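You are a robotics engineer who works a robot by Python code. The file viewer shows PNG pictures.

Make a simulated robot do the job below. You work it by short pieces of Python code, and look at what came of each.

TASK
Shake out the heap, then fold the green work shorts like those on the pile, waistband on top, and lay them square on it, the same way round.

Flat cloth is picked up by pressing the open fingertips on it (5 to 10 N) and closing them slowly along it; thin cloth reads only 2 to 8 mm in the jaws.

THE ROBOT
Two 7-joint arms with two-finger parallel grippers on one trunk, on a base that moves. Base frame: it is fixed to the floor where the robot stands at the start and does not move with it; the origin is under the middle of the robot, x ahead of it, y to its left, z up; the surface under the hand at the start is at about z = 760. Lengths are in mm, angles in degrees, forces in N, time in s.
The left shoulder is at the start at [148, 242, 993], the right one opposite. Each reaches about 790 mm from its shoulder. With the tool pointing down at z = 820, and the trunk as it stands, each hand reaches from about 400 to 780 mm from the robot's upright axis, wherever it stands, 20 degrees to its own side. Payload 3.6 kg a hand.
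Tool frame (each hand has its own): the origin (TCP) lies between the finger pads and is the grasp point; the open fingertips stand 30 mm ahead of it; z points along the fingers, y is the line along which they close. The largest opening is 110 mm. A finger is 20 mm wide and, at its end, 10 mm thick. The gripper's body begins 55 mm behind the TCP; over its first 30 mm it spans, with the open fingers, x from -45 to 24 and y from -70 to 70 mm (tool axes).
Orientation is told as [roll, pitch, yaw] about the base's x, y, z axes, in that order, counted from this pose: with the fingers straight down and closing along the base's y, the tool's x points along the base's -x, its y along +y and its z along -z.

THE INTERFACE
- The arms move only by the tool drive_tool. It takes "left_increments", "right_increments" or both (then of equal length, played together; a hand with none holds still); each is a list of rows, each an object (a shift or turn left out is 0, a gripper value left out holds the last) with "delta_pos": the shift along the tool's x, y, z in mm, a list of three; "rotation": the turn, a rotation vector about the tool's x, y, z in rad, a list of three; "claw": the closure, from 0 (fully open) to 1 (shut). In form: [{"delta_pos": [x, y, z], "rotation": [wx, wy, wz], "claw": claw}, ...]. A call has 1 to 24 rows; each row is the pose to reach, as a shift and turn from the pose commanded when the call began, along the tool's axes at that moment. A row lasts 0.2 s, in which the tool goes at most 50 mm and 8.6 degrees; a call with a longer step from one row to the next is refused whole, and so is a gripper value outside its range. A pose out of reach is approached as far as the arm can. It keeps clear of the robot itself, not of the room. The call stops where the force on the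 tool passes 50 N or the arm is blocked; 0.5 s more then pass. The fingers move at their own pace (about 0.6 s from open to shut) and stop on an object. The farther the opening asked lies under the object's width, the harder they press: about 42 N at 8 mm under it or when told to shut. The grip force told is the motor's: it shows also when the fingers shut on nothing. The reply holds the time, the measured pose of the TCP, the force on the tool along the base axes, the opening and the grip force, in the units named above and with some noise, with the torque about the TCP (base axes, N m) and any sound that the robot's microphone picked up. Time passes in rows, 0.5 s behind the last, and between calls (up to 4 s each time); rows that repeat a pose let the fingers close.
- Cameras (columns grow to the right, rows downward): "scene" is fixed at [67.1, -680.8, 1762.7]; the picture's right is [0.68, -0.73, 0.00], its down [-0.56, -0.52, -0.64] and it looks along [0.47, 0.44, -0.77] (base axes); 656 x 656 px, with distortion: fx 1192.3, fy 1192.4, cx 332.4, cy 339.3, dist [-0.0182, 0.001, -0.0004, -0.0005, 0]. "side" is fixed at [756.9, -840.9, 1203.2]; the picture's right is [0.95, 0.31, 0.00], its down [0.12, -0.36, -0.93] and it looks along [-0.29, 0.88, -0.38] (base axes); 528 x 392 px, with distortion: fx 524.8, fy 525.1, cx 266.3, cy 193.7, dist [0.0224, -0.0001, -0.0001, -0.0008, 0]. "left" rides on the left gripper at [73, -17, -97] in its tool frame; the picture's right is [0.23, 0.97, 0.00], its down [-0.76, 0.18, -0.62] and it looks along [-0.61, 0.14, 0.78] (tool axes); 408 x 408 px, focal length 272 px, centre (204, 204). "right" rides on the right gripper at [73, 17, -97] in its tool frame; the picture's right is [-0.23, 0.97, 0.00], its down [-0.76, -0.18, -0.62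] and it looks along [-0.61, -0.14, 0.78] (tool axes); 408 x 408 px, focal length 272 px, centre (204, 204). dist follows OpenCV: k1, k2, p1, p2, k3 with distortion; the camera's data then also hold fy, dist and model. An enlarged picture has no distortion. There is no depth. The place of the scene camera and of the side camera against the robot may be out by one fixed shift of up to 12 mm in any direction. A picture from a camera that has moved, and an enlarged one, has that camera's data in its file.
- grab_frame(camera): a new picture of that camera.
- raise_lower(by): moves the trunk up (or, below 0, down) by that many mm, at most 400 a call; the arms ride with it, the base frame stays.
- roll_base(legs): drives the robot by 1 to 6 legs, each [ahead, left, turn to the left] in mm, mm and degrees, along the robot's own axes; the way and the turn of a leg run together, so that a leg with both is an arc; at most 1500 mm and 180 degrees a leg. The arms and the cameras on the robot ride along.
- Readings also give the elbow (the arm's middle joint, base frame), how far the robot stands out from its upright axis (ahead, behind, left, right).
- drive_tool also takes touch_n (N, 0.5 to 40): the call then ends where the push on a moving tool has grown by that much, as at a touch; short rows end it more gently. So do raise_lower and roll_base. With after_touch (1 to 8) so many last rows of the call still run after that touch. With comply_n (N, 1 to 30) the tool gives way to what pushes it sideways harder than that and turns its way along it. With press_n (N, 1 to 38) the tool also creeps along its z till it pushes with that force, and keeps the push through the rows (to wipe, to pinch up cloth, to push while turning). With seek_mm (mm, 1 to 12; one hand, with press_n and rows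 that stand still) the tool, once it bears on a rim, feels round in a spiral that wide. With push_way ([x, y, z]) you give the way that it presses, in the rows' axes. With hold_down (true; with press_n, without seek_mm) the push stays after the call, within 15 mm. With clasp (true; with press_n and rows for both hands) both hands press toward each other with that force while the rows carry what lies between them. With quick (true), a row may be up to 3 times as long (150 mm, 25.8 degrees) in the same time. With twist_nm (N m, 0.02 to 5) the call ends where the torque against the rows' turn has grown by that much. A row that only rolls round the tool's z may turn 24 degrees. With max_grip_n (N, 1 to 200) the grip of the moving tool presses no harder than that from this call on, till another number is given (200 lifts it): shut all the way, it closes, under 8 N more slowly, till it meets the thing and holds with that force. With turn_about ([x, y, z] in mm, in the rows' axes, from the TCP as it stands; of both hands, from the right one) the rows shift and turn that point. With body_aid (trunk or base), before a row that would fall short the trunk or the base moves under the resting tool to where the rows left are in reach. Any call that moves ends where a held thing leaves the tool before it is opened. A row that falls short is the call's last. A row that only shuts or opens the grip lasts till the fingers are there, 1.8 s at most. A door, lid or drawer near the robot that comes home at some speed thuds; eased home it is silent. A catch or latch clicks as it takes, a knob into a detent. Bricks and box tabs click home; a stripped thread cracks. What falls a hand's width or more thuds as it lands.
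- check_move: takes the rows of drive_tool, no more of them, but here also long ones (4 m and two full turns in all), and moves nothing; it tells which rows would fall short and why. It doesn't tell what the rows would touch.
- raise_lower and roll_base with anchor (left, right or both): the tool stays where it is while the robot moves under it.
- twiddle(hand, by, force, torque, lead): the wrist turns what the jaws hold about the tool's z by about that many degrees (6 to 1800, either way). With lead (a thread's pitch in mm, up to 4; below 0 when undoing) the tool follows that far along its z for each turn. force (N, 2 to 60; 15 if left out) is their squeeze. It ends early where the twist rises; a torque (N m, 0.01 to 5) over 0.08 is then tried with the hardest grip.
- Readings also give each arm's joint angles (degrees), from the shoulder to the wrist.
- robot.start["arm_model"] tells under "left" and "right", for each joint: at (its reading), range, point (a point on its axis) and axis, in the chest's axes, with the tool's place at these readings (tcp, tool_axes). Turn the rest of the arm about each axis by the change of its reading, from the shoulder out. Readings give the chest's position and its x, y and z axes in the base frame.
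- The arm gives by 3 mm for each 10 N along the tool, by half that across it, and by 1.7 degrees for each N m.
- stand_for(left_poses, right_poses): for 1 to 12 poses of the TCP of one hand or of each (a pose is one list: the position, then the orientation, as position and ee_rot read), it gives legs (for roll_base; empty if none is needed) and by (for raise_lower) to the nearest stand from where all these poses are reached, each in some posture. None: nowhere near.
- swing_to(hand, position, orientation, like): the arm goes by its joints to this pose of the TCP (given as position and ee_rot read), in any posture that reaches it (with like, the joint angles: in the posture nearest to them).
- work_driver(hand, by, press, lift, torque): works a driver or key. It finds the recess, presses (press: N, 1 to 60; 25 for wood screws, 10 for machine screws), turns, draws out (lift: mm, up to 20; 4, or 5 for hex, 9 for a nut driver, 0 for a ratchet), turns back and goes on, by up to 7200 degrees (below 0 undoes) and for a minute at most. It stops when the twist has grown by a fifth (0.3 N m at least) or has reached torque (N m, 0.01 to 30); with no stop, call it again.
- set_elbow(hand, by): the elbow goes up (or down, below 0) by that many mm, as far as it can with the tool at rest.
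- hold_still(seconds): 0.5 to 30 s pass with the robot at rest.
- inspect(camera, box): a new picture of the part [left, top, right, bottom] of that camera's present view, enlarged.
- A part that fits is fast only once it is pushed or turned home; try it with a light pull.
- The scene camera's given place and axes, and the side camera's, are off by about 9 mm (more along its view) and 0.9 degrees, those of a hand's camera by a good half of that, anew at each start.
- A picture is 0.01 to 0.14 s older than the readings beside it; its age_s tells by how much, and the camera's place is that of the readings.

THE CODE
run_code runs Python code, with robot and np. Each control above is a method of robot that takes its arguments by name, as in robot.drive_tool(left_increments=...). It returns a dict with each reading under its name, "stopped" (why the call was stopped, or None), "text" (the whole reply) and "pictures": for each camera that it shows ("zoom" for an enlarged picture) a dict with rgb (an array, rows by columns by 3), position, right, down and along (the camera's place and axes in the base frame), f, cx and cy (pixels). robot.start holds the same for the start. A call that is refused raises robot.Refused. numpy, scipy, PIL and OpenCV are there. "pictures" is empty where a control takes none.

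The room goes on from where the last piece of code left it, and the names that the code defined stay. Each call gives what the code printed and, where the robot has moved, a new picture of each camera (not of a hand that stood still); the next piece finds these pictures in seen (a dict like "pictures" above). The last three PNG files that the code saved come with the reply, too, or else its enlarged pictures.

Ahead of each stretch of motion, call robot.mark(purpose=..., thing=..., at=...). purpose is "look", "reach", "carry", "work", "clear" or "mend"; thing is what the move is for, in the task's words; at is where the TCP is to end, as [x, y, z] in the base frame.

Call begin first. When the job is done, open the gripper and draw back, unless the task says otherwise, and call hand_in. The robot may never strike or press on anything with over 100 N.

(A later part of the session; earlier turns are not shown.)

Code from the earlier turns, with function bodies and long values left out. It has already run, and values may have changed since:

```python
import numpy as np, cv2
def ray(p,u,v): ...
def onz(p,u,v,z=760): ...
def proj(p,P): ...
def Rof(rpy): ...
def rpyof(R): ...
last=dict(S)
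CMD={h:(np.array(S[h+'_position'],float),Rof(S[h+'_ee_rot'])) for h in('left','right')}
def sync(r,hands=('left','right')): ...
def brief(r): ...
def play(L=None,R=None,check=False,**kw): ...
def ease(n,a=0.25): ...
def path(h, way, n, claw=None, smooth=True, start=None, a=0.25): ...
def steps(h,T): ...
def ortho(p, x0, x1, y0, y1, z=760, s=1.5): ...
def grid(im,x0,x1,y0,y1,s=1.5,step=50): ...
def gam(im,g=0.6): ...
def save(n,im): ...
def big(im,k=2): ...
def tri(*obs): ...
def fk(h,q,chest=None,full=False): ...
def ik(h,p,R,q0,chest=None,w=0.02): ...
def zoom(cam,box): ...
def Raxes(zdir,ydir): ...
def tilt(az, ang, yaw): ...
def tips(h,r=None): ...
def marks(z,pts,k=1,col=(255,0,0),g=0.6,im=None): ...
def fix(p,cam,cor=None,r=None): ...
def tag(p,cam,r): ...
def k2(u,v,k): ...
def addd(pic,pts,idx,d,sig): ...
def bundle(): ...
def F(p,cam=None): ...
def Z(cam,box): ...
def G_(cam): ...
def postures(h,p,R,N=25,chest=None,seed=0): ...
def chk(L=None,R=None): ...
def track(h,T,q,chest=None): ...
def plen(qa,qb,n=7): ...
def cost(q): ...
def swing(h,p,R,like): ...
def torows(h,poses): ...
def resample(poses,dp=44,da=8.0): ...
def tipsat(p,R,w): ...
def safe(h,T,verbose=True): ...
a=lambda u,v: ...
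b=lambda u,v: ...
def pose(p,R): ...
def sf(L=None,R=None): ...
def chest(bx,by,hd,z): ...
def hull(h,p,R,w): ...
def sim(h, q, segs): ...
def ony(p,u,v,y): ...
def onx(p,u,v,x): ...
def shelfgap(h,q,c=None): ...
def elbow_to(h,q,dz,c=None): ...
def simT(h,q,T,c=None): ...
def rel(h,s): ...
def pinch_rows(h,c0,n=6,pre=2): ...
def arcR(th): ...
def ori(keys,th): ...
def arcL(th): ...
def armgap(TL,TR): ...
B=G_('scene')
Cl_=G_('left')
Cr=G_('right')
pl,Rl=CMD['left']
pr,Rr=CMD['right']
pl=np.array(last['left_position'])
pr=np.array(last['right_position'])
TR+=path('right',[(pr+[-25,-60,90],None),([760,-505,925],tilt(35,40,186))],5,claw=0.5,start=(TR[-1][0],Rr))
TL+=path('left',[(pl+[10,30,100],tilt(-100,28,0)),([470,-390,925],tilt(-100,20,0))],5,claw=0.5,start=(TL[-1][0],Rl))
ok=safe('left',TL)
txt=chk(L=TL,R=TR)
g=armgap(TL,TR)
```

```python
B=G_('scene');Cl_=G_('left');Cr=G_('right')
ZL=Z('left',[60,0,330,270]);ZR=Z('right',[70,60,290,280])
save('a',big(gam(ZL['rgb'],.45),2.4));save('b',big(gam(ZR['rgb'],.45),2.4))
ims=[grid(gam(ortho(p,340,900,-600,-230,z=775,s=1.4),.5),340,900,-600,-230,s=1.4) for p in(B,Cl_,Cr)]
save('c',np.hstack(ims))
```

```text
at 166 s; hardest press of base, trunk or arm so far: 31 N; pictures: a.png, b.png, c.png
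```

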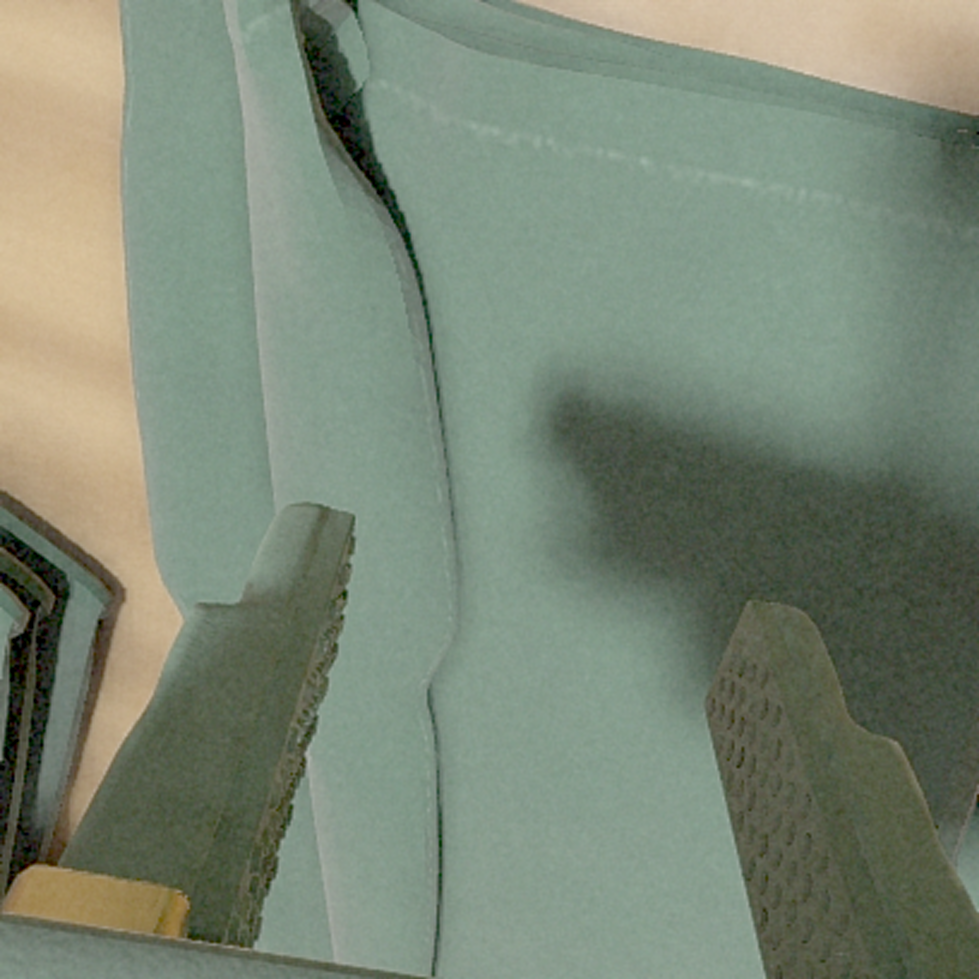

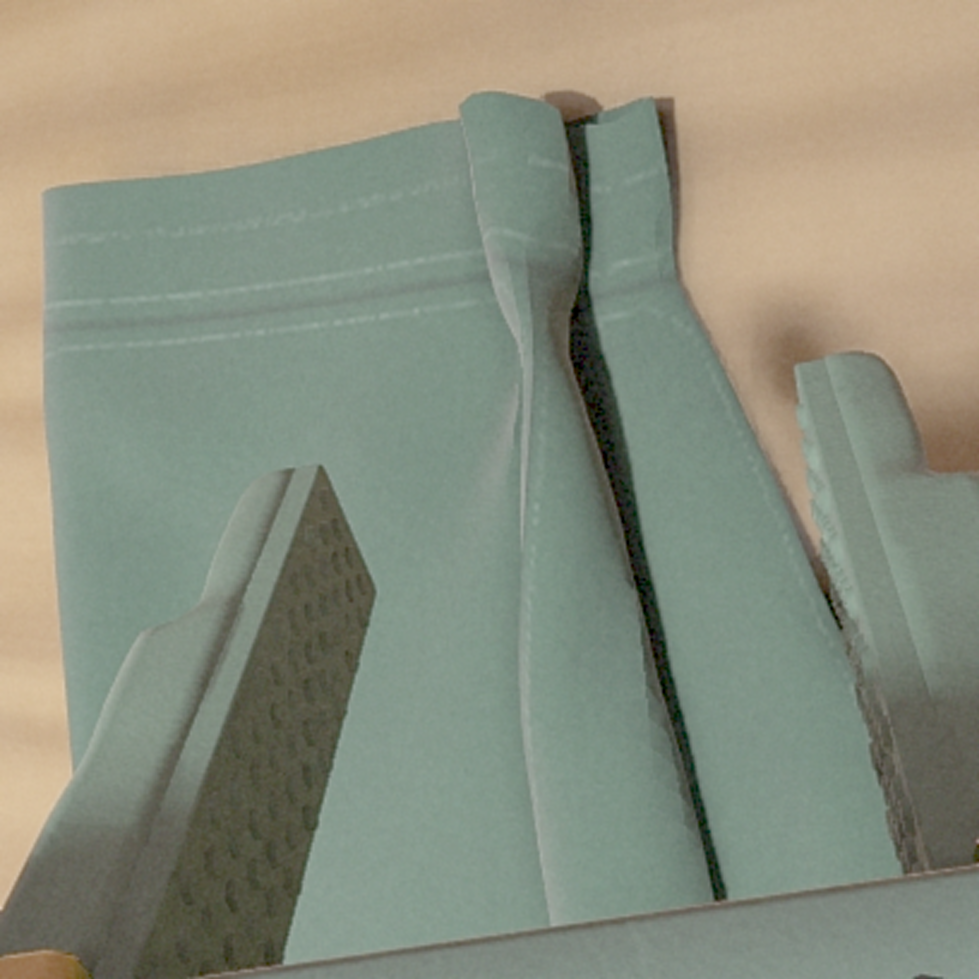

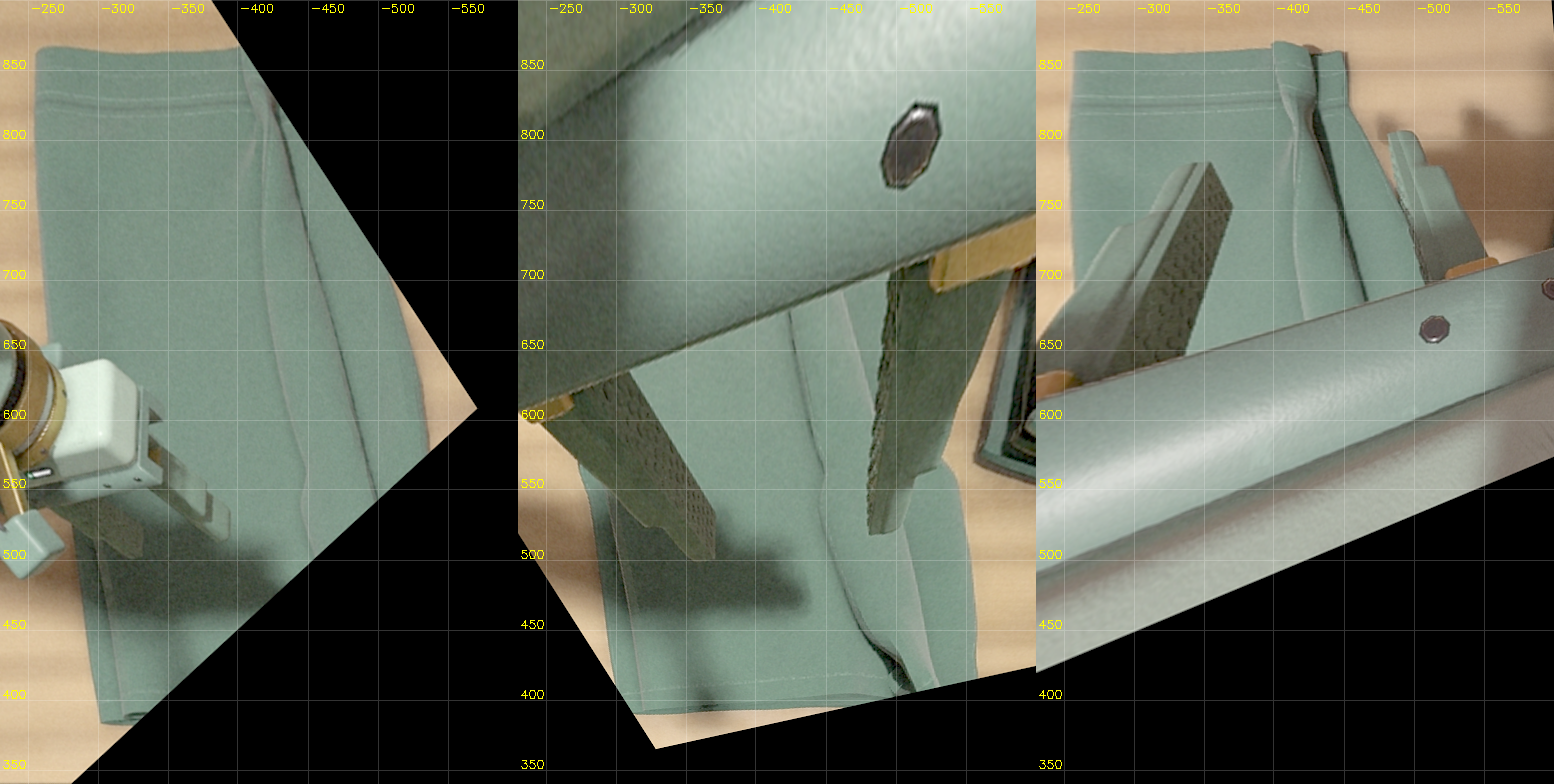

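```python
RK=Rof([0,0,102])
TR=path('right',[([630,-430,880],tilt(40,12,120)),([597,-405,815],RK),([597,-405,799.5],RK)],16,claw=[0.5,0.0,0.0],a=0.35)
LW=tilt(-90,12,-80)
TL=path('left',[([500,-250,935],tilt(-100,15,-40)),([560,-140,930],LW)],14,claw=0.45);TL+=[TL[-1]]*2
ok=safe('right',TR)&safe('left',TL);txt=chk(L=TL,R=TR);print(txt)
g=armgap(TL,TR);print(g)
if ok and 'every row' in txt and min(g)>170:
    robot.mark(purpose='mend',thing='curled side edge of the shorts',at=[597,-405,799])
    r=play(L=TL,R=TR)
    save('a',big(gam(G_('right')['rgb'],.45),2));save('b',big(gam(Z('scene',[400,400,656,656])['rgb'],.5),1.4))
```

```text
right steps (np.float64(24.4), np.float64(8.0)) elbow zmin 1069.0 end [ 435. -625. 1085.] wrist zmin 989.0 q end [ 131.   23. -118.   97.  -96.   82.  114.] ik err 0.0 bad []
left steps (np.float64(25.7), np.float64(7.0)) elbow zmin 1049.0 end [ 481.  170. 1049.] wrist zmin 1105.0 q end [ 123.   48.  -81.  118.  143. -110.   35.] ik err 0.0 bad []
every row is in reach
[281, 287, 290, 291, 290, 289, 289, 290, 292, 294, 298, 293, 288, 285, 282, 282]
t 169.4 stopped None
  left [560.7, -139.1, 927.0] [-2.5, -11.3, -80.0] F [-0.1, -0.1, 0.0] w 60.5 g 0.0 q [123.0, 48.3, -81.6, 117.5, 143.6, -109.9, 34.8] el [482.0, 170.0, 1049.0]
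  right [597.1, -402.4, 797.6] [0.1, 0.0, 102.0] F [0.1, -0.7, 1.1] w 110.2 g 0.0 q [132.1, 21.3, -119.7, 97.4, -94.2, 79.5, 114.6] el [435.0, -618.9, 1091.0]
  left joints allow a turn about the tool's z of: [240.0, -170.0] | right joints allow a turn about the tool's z of: [60.0, -280.0] | trunk travel left (down, up): [-117.0, 646.0] | robot x, y, heading: [51.6, -229.8, -7.8] | stands out: [630.0, 310.0, 520.0, 410.0] | chest position: [180.8, -248.8, 1003.2] | hardest press of base, trunk or arm so far: 31 N | stops so far: 1
at 169 s; hardest press of base, trunk or arm so far: 31 N; pictures: scene, right, left, side, a.png, b.png
```

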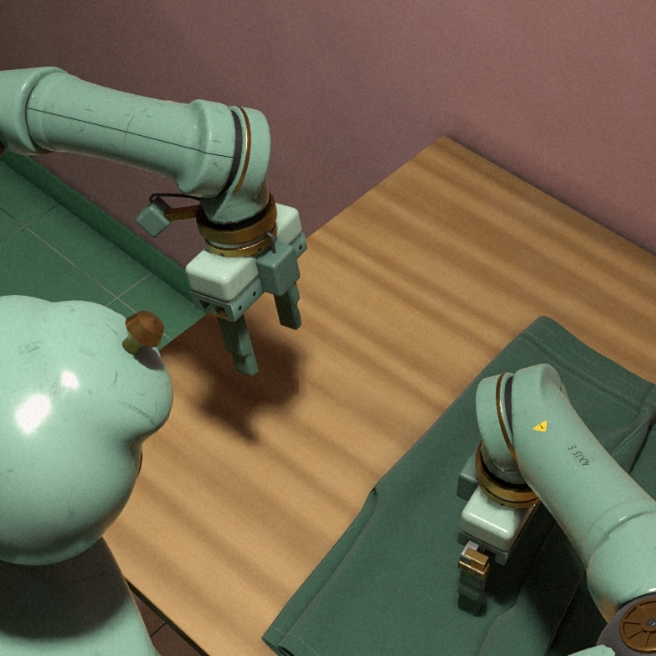

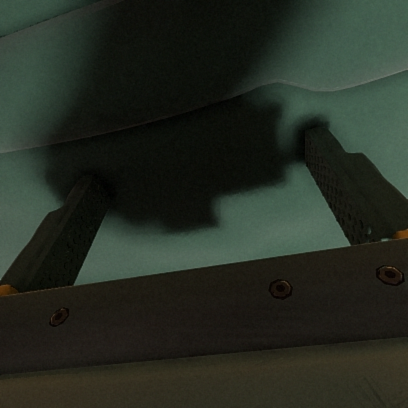

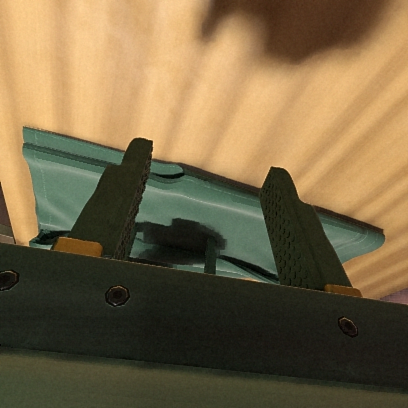

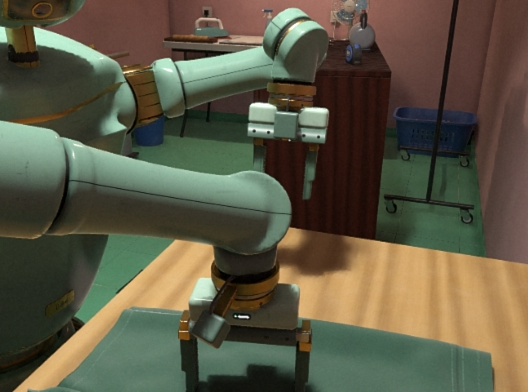

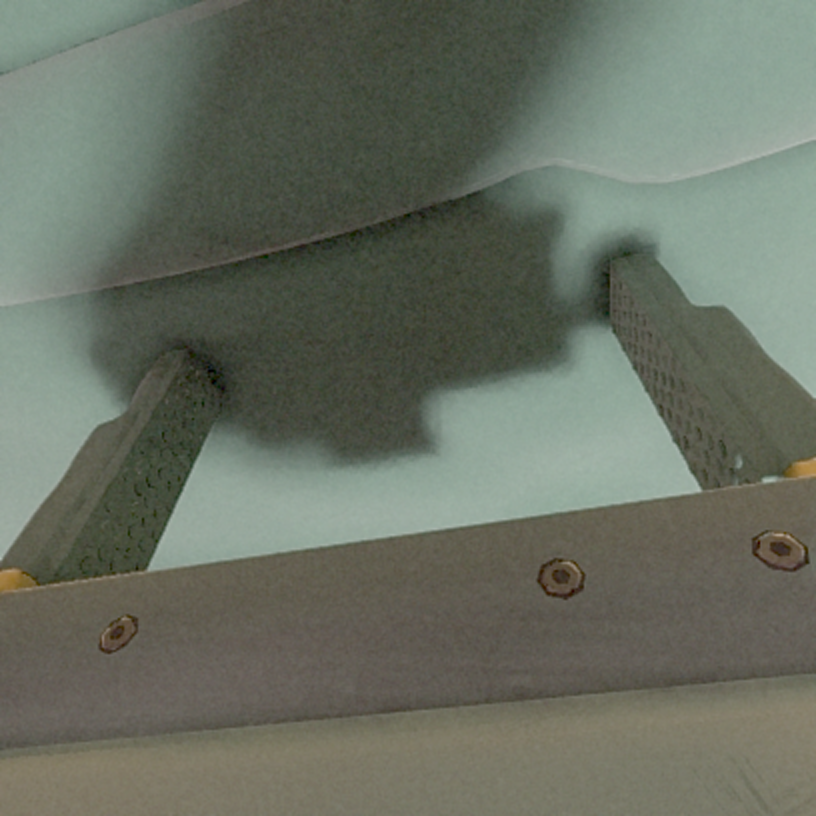

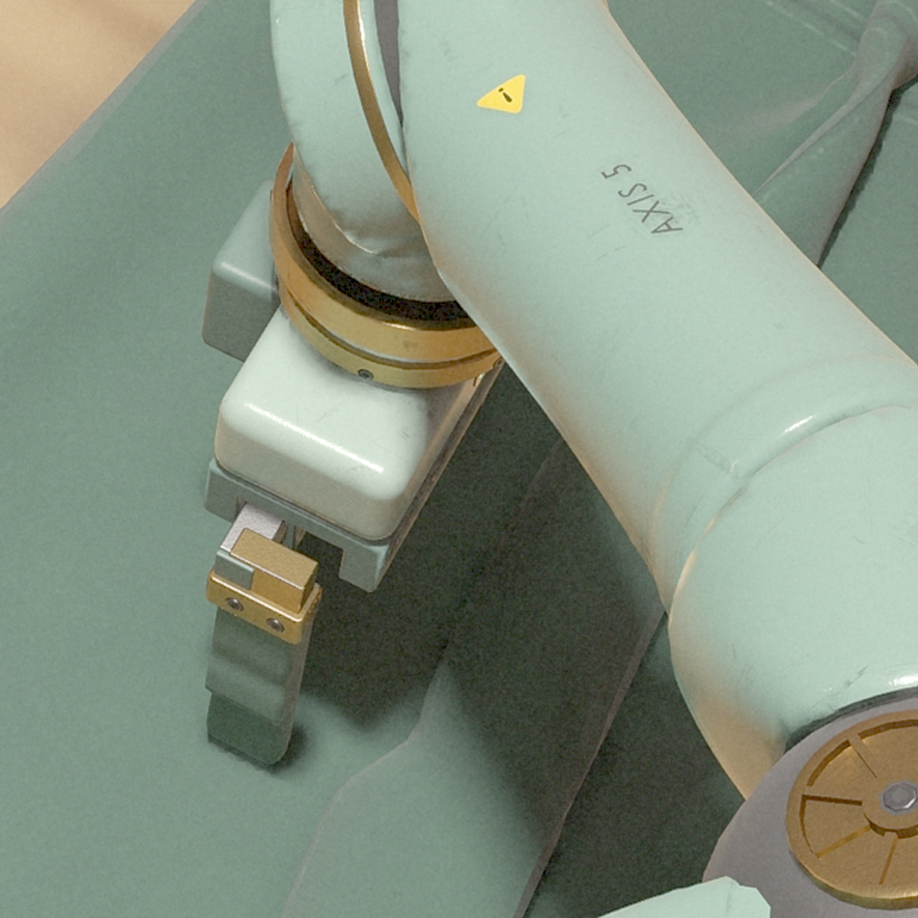

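```python
TR=[(np.array([597+3*s,-405-125*s,z]),RK,0.0) for s,z in[(0.03,801),(0.12,801),(0.24,801),(0.37,801.5),(0.5,802),(0.62,803),(0.74,804),(0.86,806),(0.96,812),(1.0,830),(1.0,855)]]
TR+=[(np.array([596,-532,880.]),RK,0.2)]
ok=safe('right',TR);txt=chk(R=TR);print(txt)
if ok and 'every row' in txt:
    robot.mark(purpose='mend',thing='curled side edge of the shorts',at=[600,-530,812])
    r=play(R=TR)
```

```text
right steps (np.float64(25.4), np.float64(0.0)) elbow zmin 1093.0 end [ 364. -694. 1129.] wrist zmin 991.0 q end [ 145.   38. -125.   98.  -91.   90.   92.] ik err 0.0 bad []
every row is in reach
t 172.2 stopped None
  left [560.6, -139.1, 926.9] [-2.5, -11.3, -80.0] F [-0.2, 0.1, -0.2] w 60.5 g 0.0 q [122.9, 48.3, -81.6, 117.5, 143.6, -109.9, 34.8] el [482.0, 169.1, 1048.1]
  right [596.0, -529.2, 879.0] [0.1, 0.0, 102.0] F [0.5, 0.0, -0.2] w 88.1 g 0.2 q [145.1, 37.9, -125.0, 98.0, -91.3, 90.1, 92.0] el [365.0, -692.8, 1129.1]
  right joints allow a turn about the tool's z of: [80.0, -260.0] | trunk travel left (down, up): [-117.0, 646.0] | robot x, y, heading: [51.6, -229.8, -7.8] | stands out: [640.0, 310.0, 520.0, 500.0] | chest position: [180.7, -248.7, 1003.4] | hardest press of base, trunk or arm so far: 31 N | stops so far: 1
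at 172 s; hardest press of base, trunk or arm so far: 31 N; pictures: scene, right, side
```

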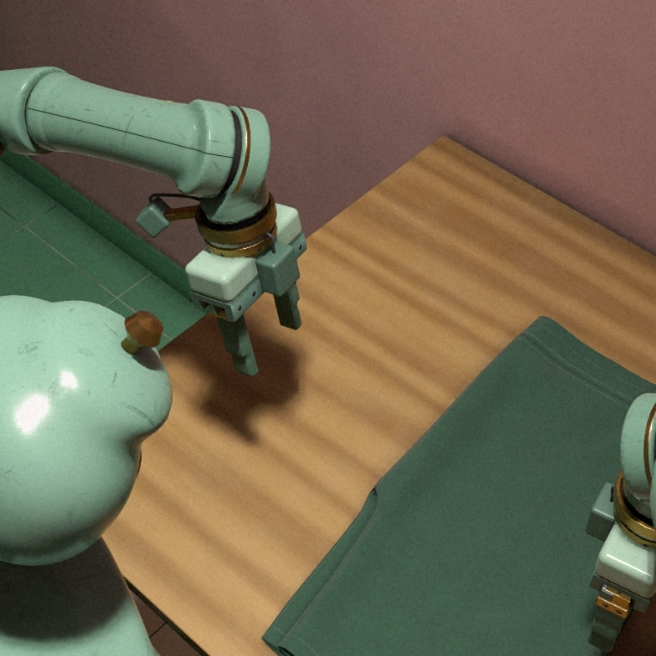

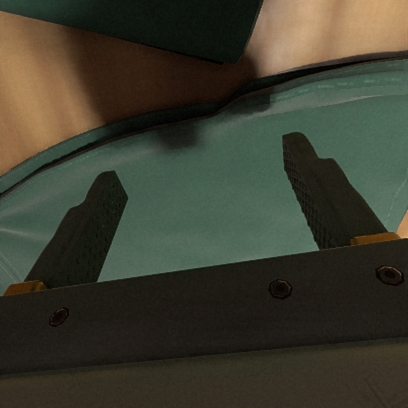

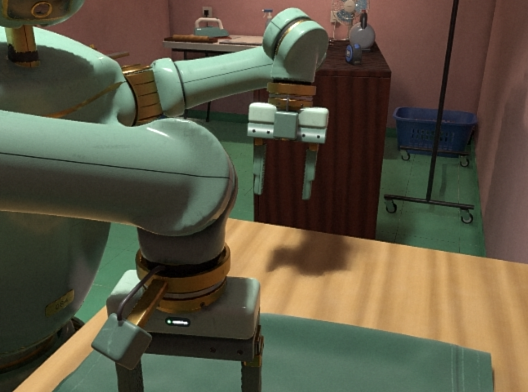

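```python
B=G_('scene');Cl_=G_('left');Cr=G_('right')
ims=[grid(gam(ortho(p,340,900,-620,-230,z=772,s=1.4),.5),340,900,-620,-230,s=1.4) for p in(B,Cl_,Cr)]
save('c',np.hstack(ims))
save('a',np.hstack([big(gam(Z('left',[0,110,170,280])['rgb'],.45),1.8),big(gam(Z('left',[238,130,408,300])['rgb'],.45),1.8)]))
save('b',big(gam(Cr['rgb'],.45),2.2))
```

```text
at 172 s; hardest press of base, trunk or arm so far: 31 N; pictures: c.png, a.png, b.png
```

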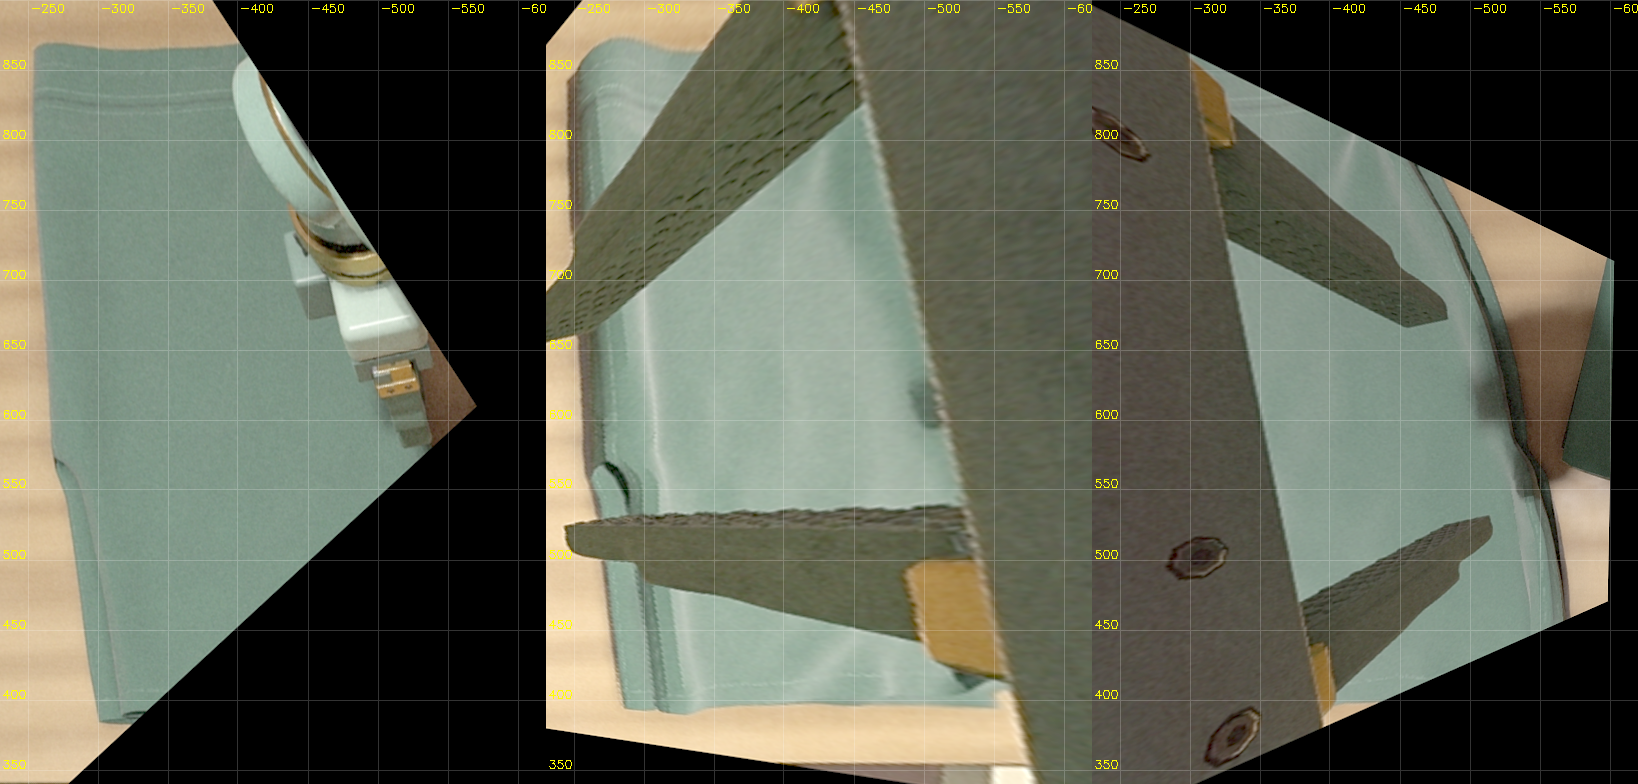

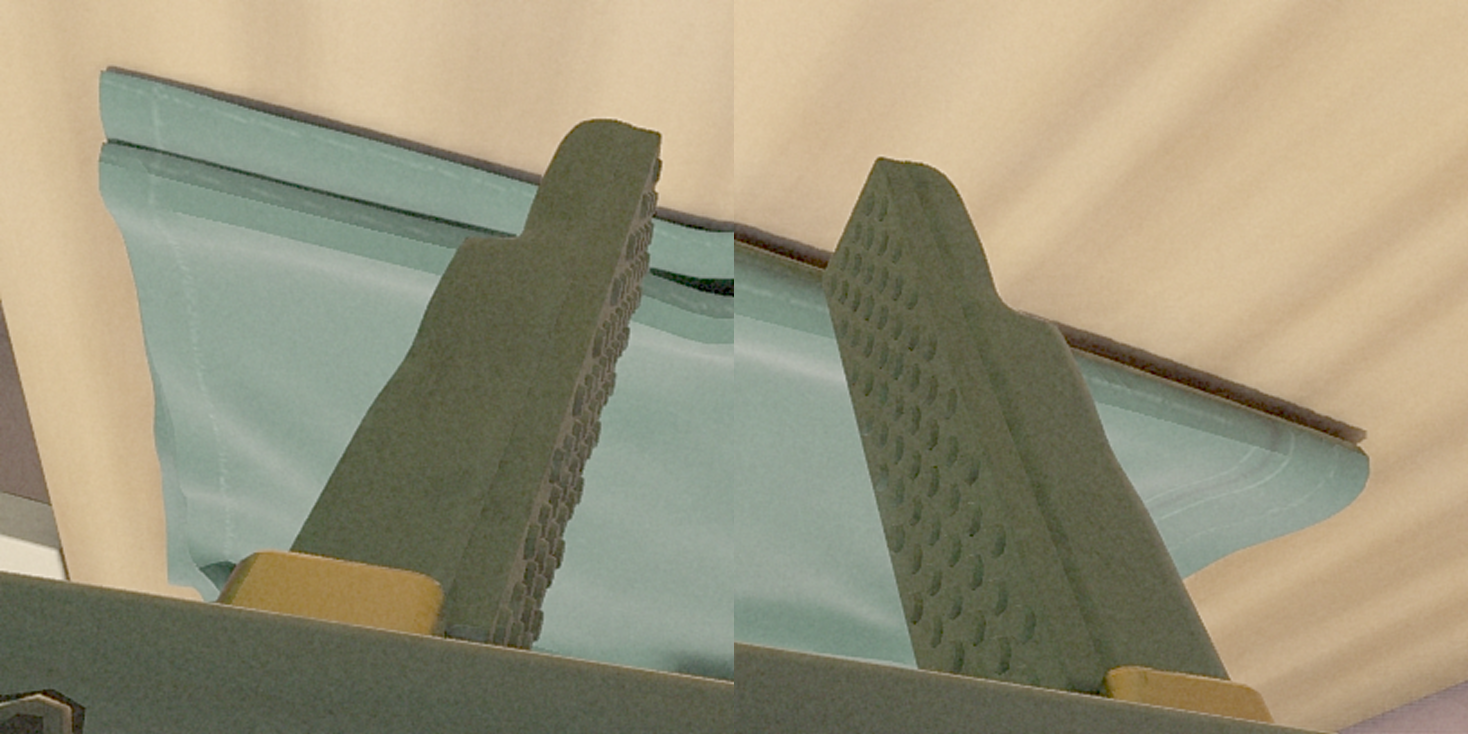

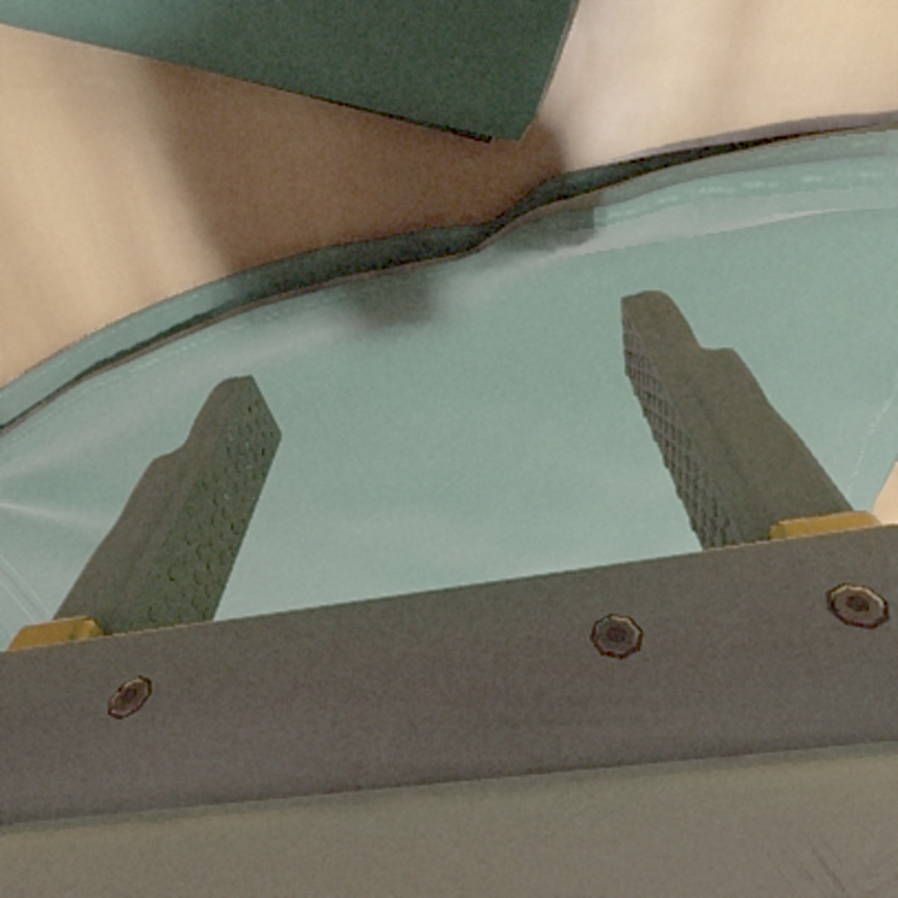

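```python
def camat(h,p,R):
    s=-1 if h=='left' else 1
    return {'position':p+R@np.array([73,17*s,-97]),'right':R@np.array([-0.23*s,0.97,0]),'down':R@np.array([-0.76,-0.18*s,-0.62]),'along':R@np.array([-0.61,-0.14*s,0.78]),'f':272.4,'cx':204,'cy':204}
for p,R in [([588,-270,920],tilt(-60,15,-65)),([588,-270,930],tilt(-60,20,-60)),([588,-262,940],tilt(-80,20,-80))]:
    c=camat('left',np.array(p,float),R);print(proj(c,[[865,-445,770],[393,-560,770],[588,-270,770]]).round().tolist(),proj(c,tipsat(np.array(p,float),R,60))[[0,1,4,5]].round().tolist())
for p,R in [([590,-522,880],tilt(0,0,125)),([590,-522,890],tilt(0,0,140)),([590,-522,900],tilt(0,0,115))]:
    c=camat('right',np.array(p,float),R);print(proj(c,[[393,-560,770],[410,-520,770],[588,-530,770]]).round().tolist(),proj(c,tipsat(np.array(p,float),R,60))[[0,1,4,5]].round().tolist())
```

```text
[[273.0, 243.0], [-85.0, 145.0], [211.0, 48.0]] [[146.0, 171.0], [150.0, 137.0], [250.0, 191.0], [263.0, 162.0]]
[[260.0, 225.0], [-100.0, 96.0], [220.0, 24.0]] [[146.0, 171.0], [150.0, 137.0], [250.0, 191.0], [263.0, 162.0]]
[[327.0, 212.0], [12.0, 164.0], [217.0, 28.0]] [[146.0, 171.0], [150.0, 137.0], [250.0, 191.0], [263.0, 162.0]]
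[[434.0, 157.0], [384.0, 186.0], [211.0, 104.0]] [[158.0, 191.0], [145.0, 162.0], [262.0, 171.0], [258.0, 137.0]]
[[385.0, 196.0], [341.0, 213.0], [213.0, 102.0]] [[158.0, 191.0], [145.0, 162.0], [262.0, 171.0], [258.0, 137.0]]
[[445.0, 108.0], [396.0, 147.0], [209.0, 95.0]] [[158.0, 191.0], [145.0, 162.0], [262.0, 171.0], [258.0, 137.0]]
at 172 s; hardest press of base, trunk or arm so far: 31 N; pictures: none, as the robot has not moved
```

```python
TL=path('left',[([588,-262,935],tilt(-52,22,-52))],6,claw=0.45,a=0.4)
TR=path('right',[([590,-522,905],Rof([0,0,135]))],6,claw=0.45,a=0.4)
ok=safe('right',TR)&safe('left',TL);txt=chk(L=TL,R=TR);print(txt)
g=armgap(TL,TR);print(g)
if ok and 'every row' in txt and min(g)>170:
    robot.mark(purpose='look',thing='outer corners of the half-folded shorts',at=[588,-262,935])
    r=play(L=TL,R=TR)
    save('a',big(gam(Z('left',[150,140,300,290])['rgb'],.45),2));save('b',big(gam(Z('right',[268,90,408,230])['rgb'],.45),2))
```

```text
right steps (np.float64(6.5), np.float64(7.7)) elbow zmin 1130.0 end [ 359. -689. 1142.] wrist zmin 1072.0 q end [ 148.   37. -124.   98.  -90.   93.   58.] ik err 0.0 bad []
left steps (np.float64(29.4), np.float64(7.1)) elbow zmin 1050.0 end [ 522.   80. 1070.] wrist zmin 1111.0 q end [125.  30. -85. 112. 121. -95.  68.] ik err 0.0 bad []
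every row is in reach
[398, 375, 346, 316, 292, 281]
t 173.8 stopped None
  left [587.9, -261.5, 931.0] [-0.1, -21.2, -52.2] F [-0.1, 0.2, 0.2] w 60.5 g 0.2 q [125.6, 29.8, -85.8, 111.6, 121.5, -94.9, 67.9] el [522.0, 79.1, 1071.0]
  right [591.2, -519.5, 903.4] [0.1, 0.0, 135.1] F [0.3, -0.2, 0.2] w 60.9 g 0.0 q [147.5, 37.3, -123.4, 98.2, -90.6, 93.5, 58.6] el [360.9, -688.9, 1140.8]
  left joints allow a turn about the tool's z of: [270.0, -140.0] | right joints allow a turn about the tool's z of: [110.0, -230.0] | trunk travel left (down, up): [-117.0, 646.0] | robot x, y, heading: [51.6, -229.8, -7.8] | stands out: [640.0, 310.0, 430.0, 490.0] | chest position: [180.8, -248.9, 1003.3] | hardest press of base, trunk or arm so far: 31 N | stops so far: 1
at 174 s; hardest press of base, trunk or arm so far: 31 N; pictures: scene, right, left, side, a.png, b.png
```

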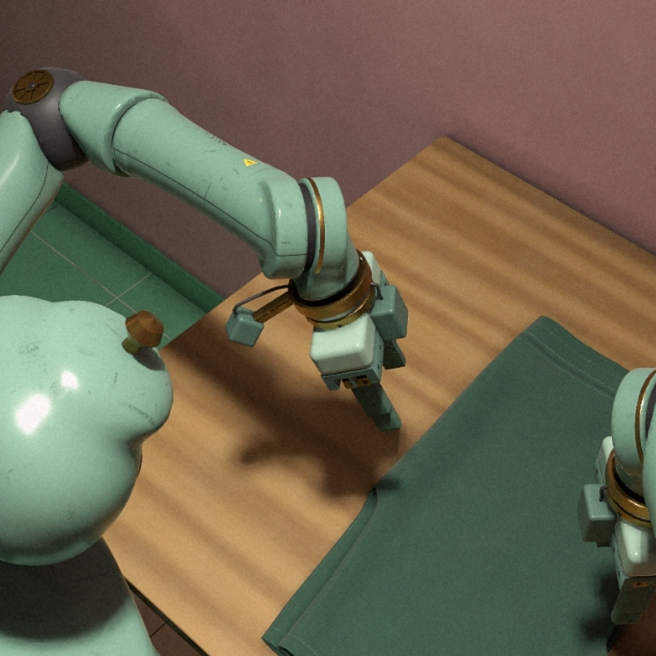

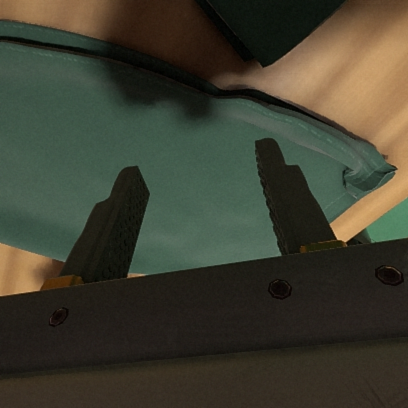

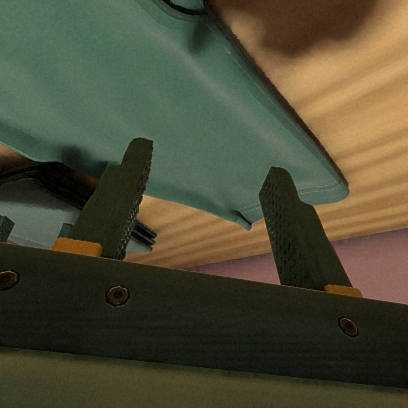

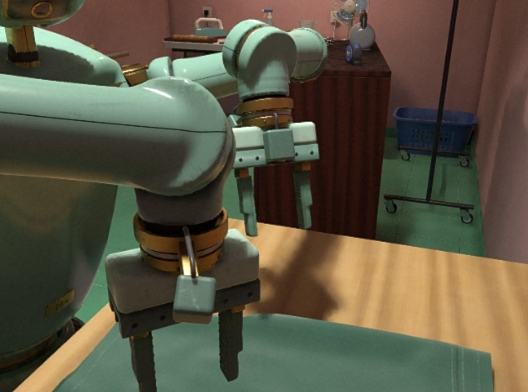

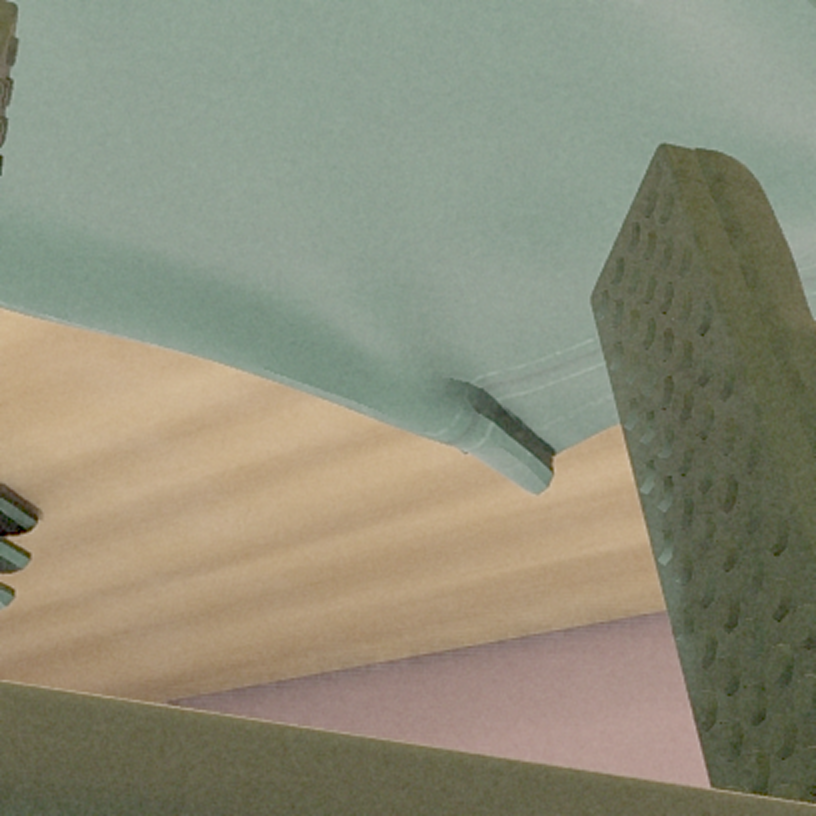

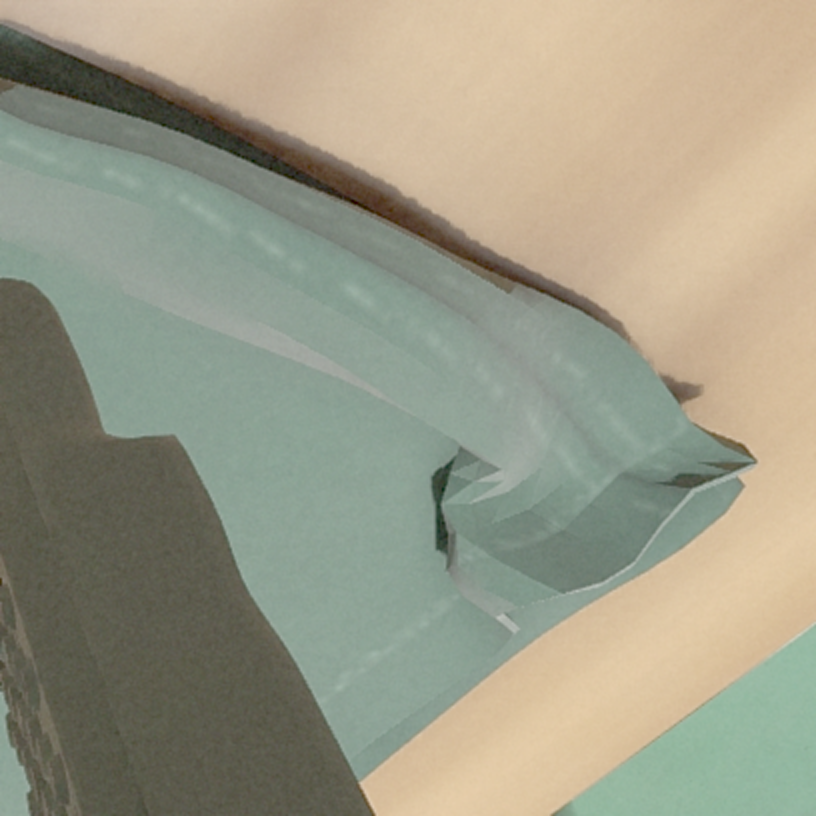

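```python
ZLw=Z('left',[205,180,275,250]);ZRh=Z('right',[330,130,408,208]);Cl_=G_('left');Cr=G_('right');B=G_('scene')
save('a',big(gam(ZLw['rgb'],.5),2));save('b',big(gam(ZRh['rgb'],.5),2))
o1=grid(gam(ortho(Cl_,740,900,-520,-330,z=772,s=3.5),.5),740,900,-520,-330,s=3.5,step=25)
o2=grid(gam(ortho(Cr,360,520,-610,-420,z=772,s=3.5),.5),360,520,-610,-420,s=3.5,step=25)
save('c',np.hstack([o1,o2]))
print(CMD['left'][0],CMD['right'][0],last['left_position'],last['right_position'],last['robot x, y, heading'])
```

```text
[ 588. -262.  935.] [ 590. -522.  905.] [587.9, -261.5, 931.0] [591.2, -519.5, 903.4] [51.6, -229.8, -7.8]
at 174 s; hardest press of base, trunk or arm so far: 31 N; pictures: a.png, b.png, c.png
```

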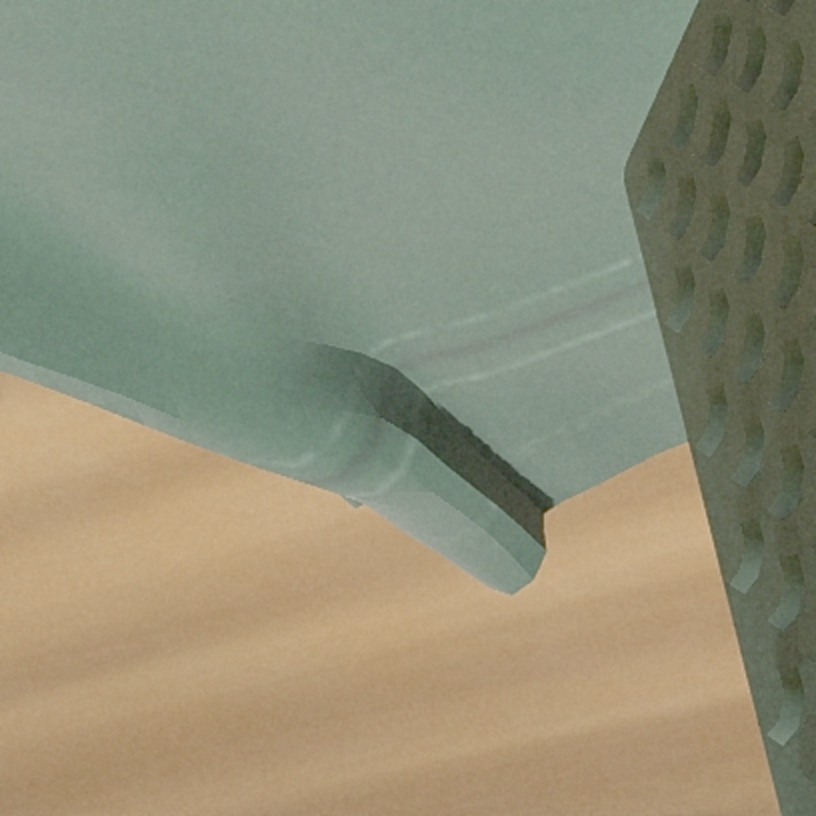

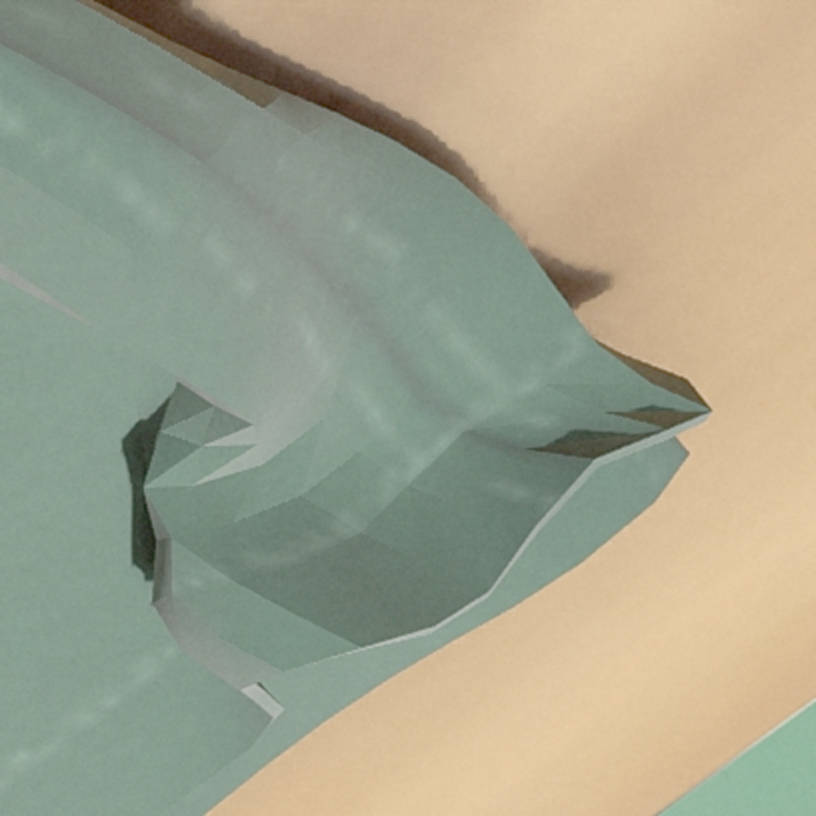

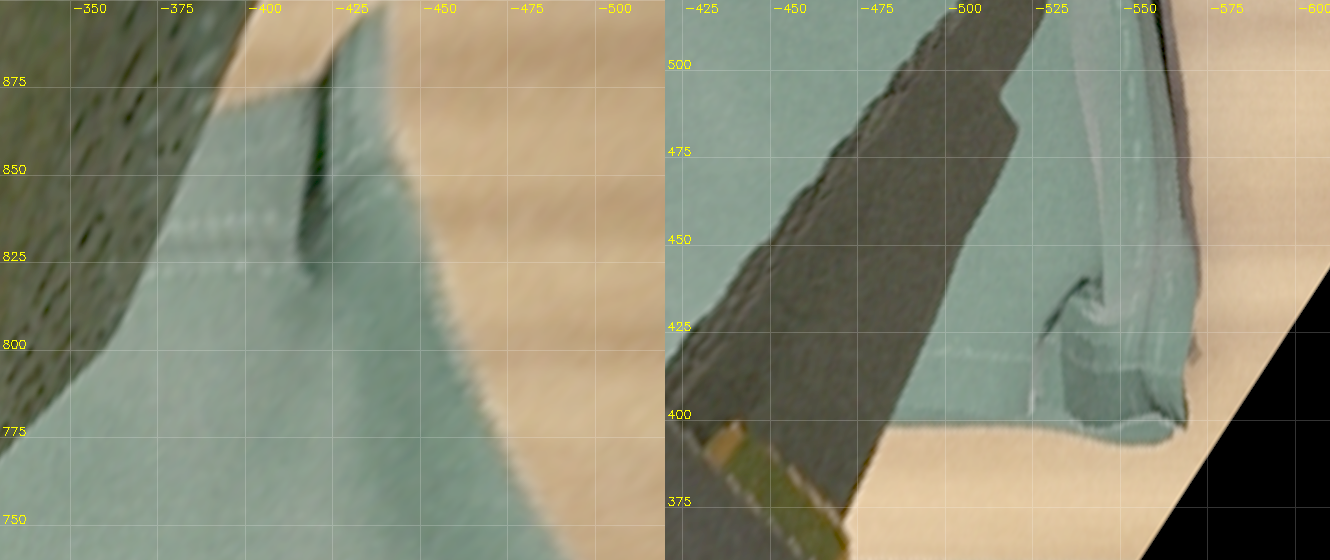

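```python
RHm=tilt(180,15,95)
TR=path('right',[([470,-500,860],tilt(180,10,105)),([416,-492,818],RHm),([413,-496,802.5],RHm)],10,claw=[0.45,0.9,0.9],a=0.4)
TR+=[(np.array([413,y,z]),RHm,0.9) for y,z in[(-506,802.5),(-520,802.5),(-535,803),(-550,803.5),(-564,805),(-576,812),(-582,835),(-580,865)]]
TR+=[(np.array([425,-570,885.]),RHm,0.9)]
ok=safe('right',TR);txt=chk(R=TR);print(txt)
gaps=[shelfgap('right',x) for x,e in track('right',TR,np.array(last['right_joint angles']))];print(gaps)
g=armgap([(CMD['left'][0],CMD['left'][1],None)]*len(TR),TR);print(g)
```

```text
right steps (np.float64(35.3), np.float64(6.5)) elbow zmin 1090.0 end [ 263. -761. 1122.] wrist zmin 986.0 q end [ 161.   58. -134.  126.  -92.  106.   98.] ik err 0.0 bad []
every row is in reach
[155, 152, 149, 143, 137, 131, 126, 126, 128, 127, 119, 108, 97, 85, 75, 65, 56, 53, 64]
[280, 276, 273, 269, 268, 269, 270, 272, 274, 278, 287, 300, 314, 328, 341, 352, 358, 359, 347]
at 174 s; hardest press of base, trunk or arm so far: 31 N; pictures: scene, side
```

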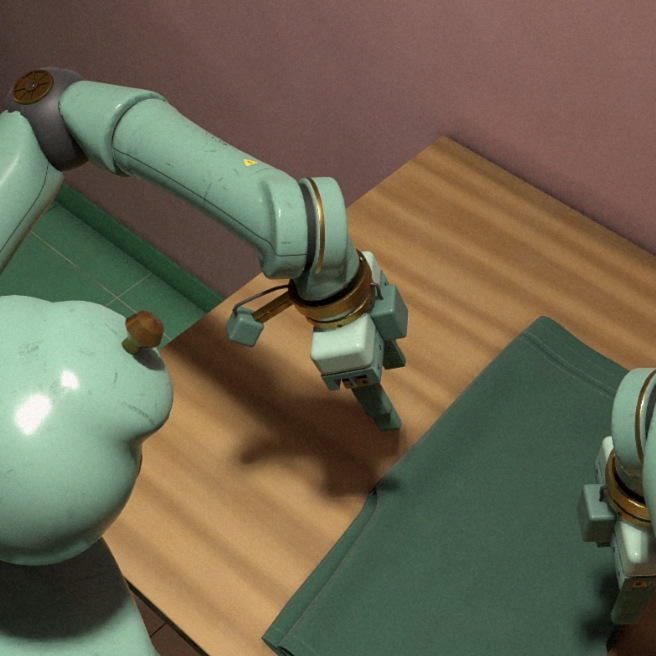

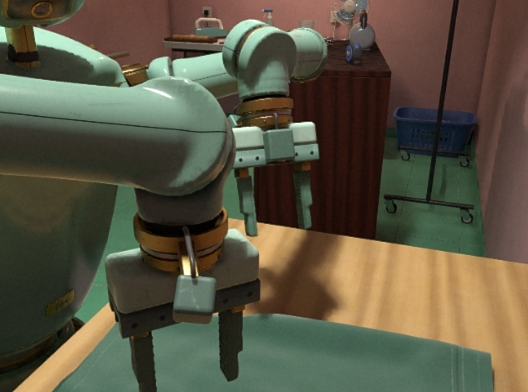

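```python
TR=path('right',[([470,-500,860],tilt(180,10,105)),([416,-492,818],RHm),([413,-496,802.5],RHm)],10,claw=[0.45,1.0,1.0],a=0.4)
TR+=[(np.array([x,y,z]),RHm,1.0) for x,y,z in[(413,-506,802.5),(413,-520,802.5),(413,-535,803),(413,-550,803.5),(413,-563,805),(415,-573,812),(428,-574,838),(448,-562,868),(458,-552,880)]]
ok=safe('right',TR);txt=chk(R=TR);print(txt)
gaps=[shelfgap('right',x) for x,e in track('right',TR,np.array(last['right_joint angles']))];print(min(gaps))
if ok and 'every row' in txt and min(gaps)>60:
    robot.mark(purpose='mend',thing='puckered hem corner of the shorts',at=[415,-573,812])
    r=play(R=TR)
    Cr=G_('right');save('a',big(gam(Z('right',[180,20,400,240])['rgb'],.5),2))
    save('b',grid(gam(ortho(Cr,360,600,-610,-380,z=772,s=3),.5),360,600,-610,-380,s=3,step=25))
```

```text
right steps (np.float64(38.0), np.float64(6.5)) elbow zmin 1090.0 end [ 298. -741. 1130.] wrist zmin 986.0 q end [ 155.   51. -131.  119.  -90.  102.   99.] ik err 0.0 bad []
every row is in reach
68
t 178.1 stopped None
  left [587.7, -261.3, 931.1] [-0.1, -21.3, -52.3] F [0.0, 0.2, -0.1] w 60.5 g 0.1 q [125.5, 29.9, -85.7, 111.7, 121.5, -94.9, 67.7] el [522.2, 79.9, 1071.0]
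  right [458.3, -549.2, 879.0] [15.3, -1.1, 94.9] F [0.6, 0.2, 0.2] w 0.0 g 32.7 q [144.8, 54.7, -118.1, 119.4, -97.9, 111.6, 98.7] el [305.0, -751.8, 1097.1]
  right joints allow a turn about the tool's z of: [70.0, -270.0] | trunk travel left (down, up): [-117.0, 646.0] | robot x, y, heading: [51.6, -229.8, -7.8] | stands out: [580.0, 310.0, 430.0, 560.0] | chest position: [180.7, -249.0, 1003.4] | hardest press of base, trunk or arm so far: 31 N | stops so far: 1
at 178 s; hardest press of base, trunk or arm so far: 31 N; pictures: scene, right, side, a.png, b.png
```

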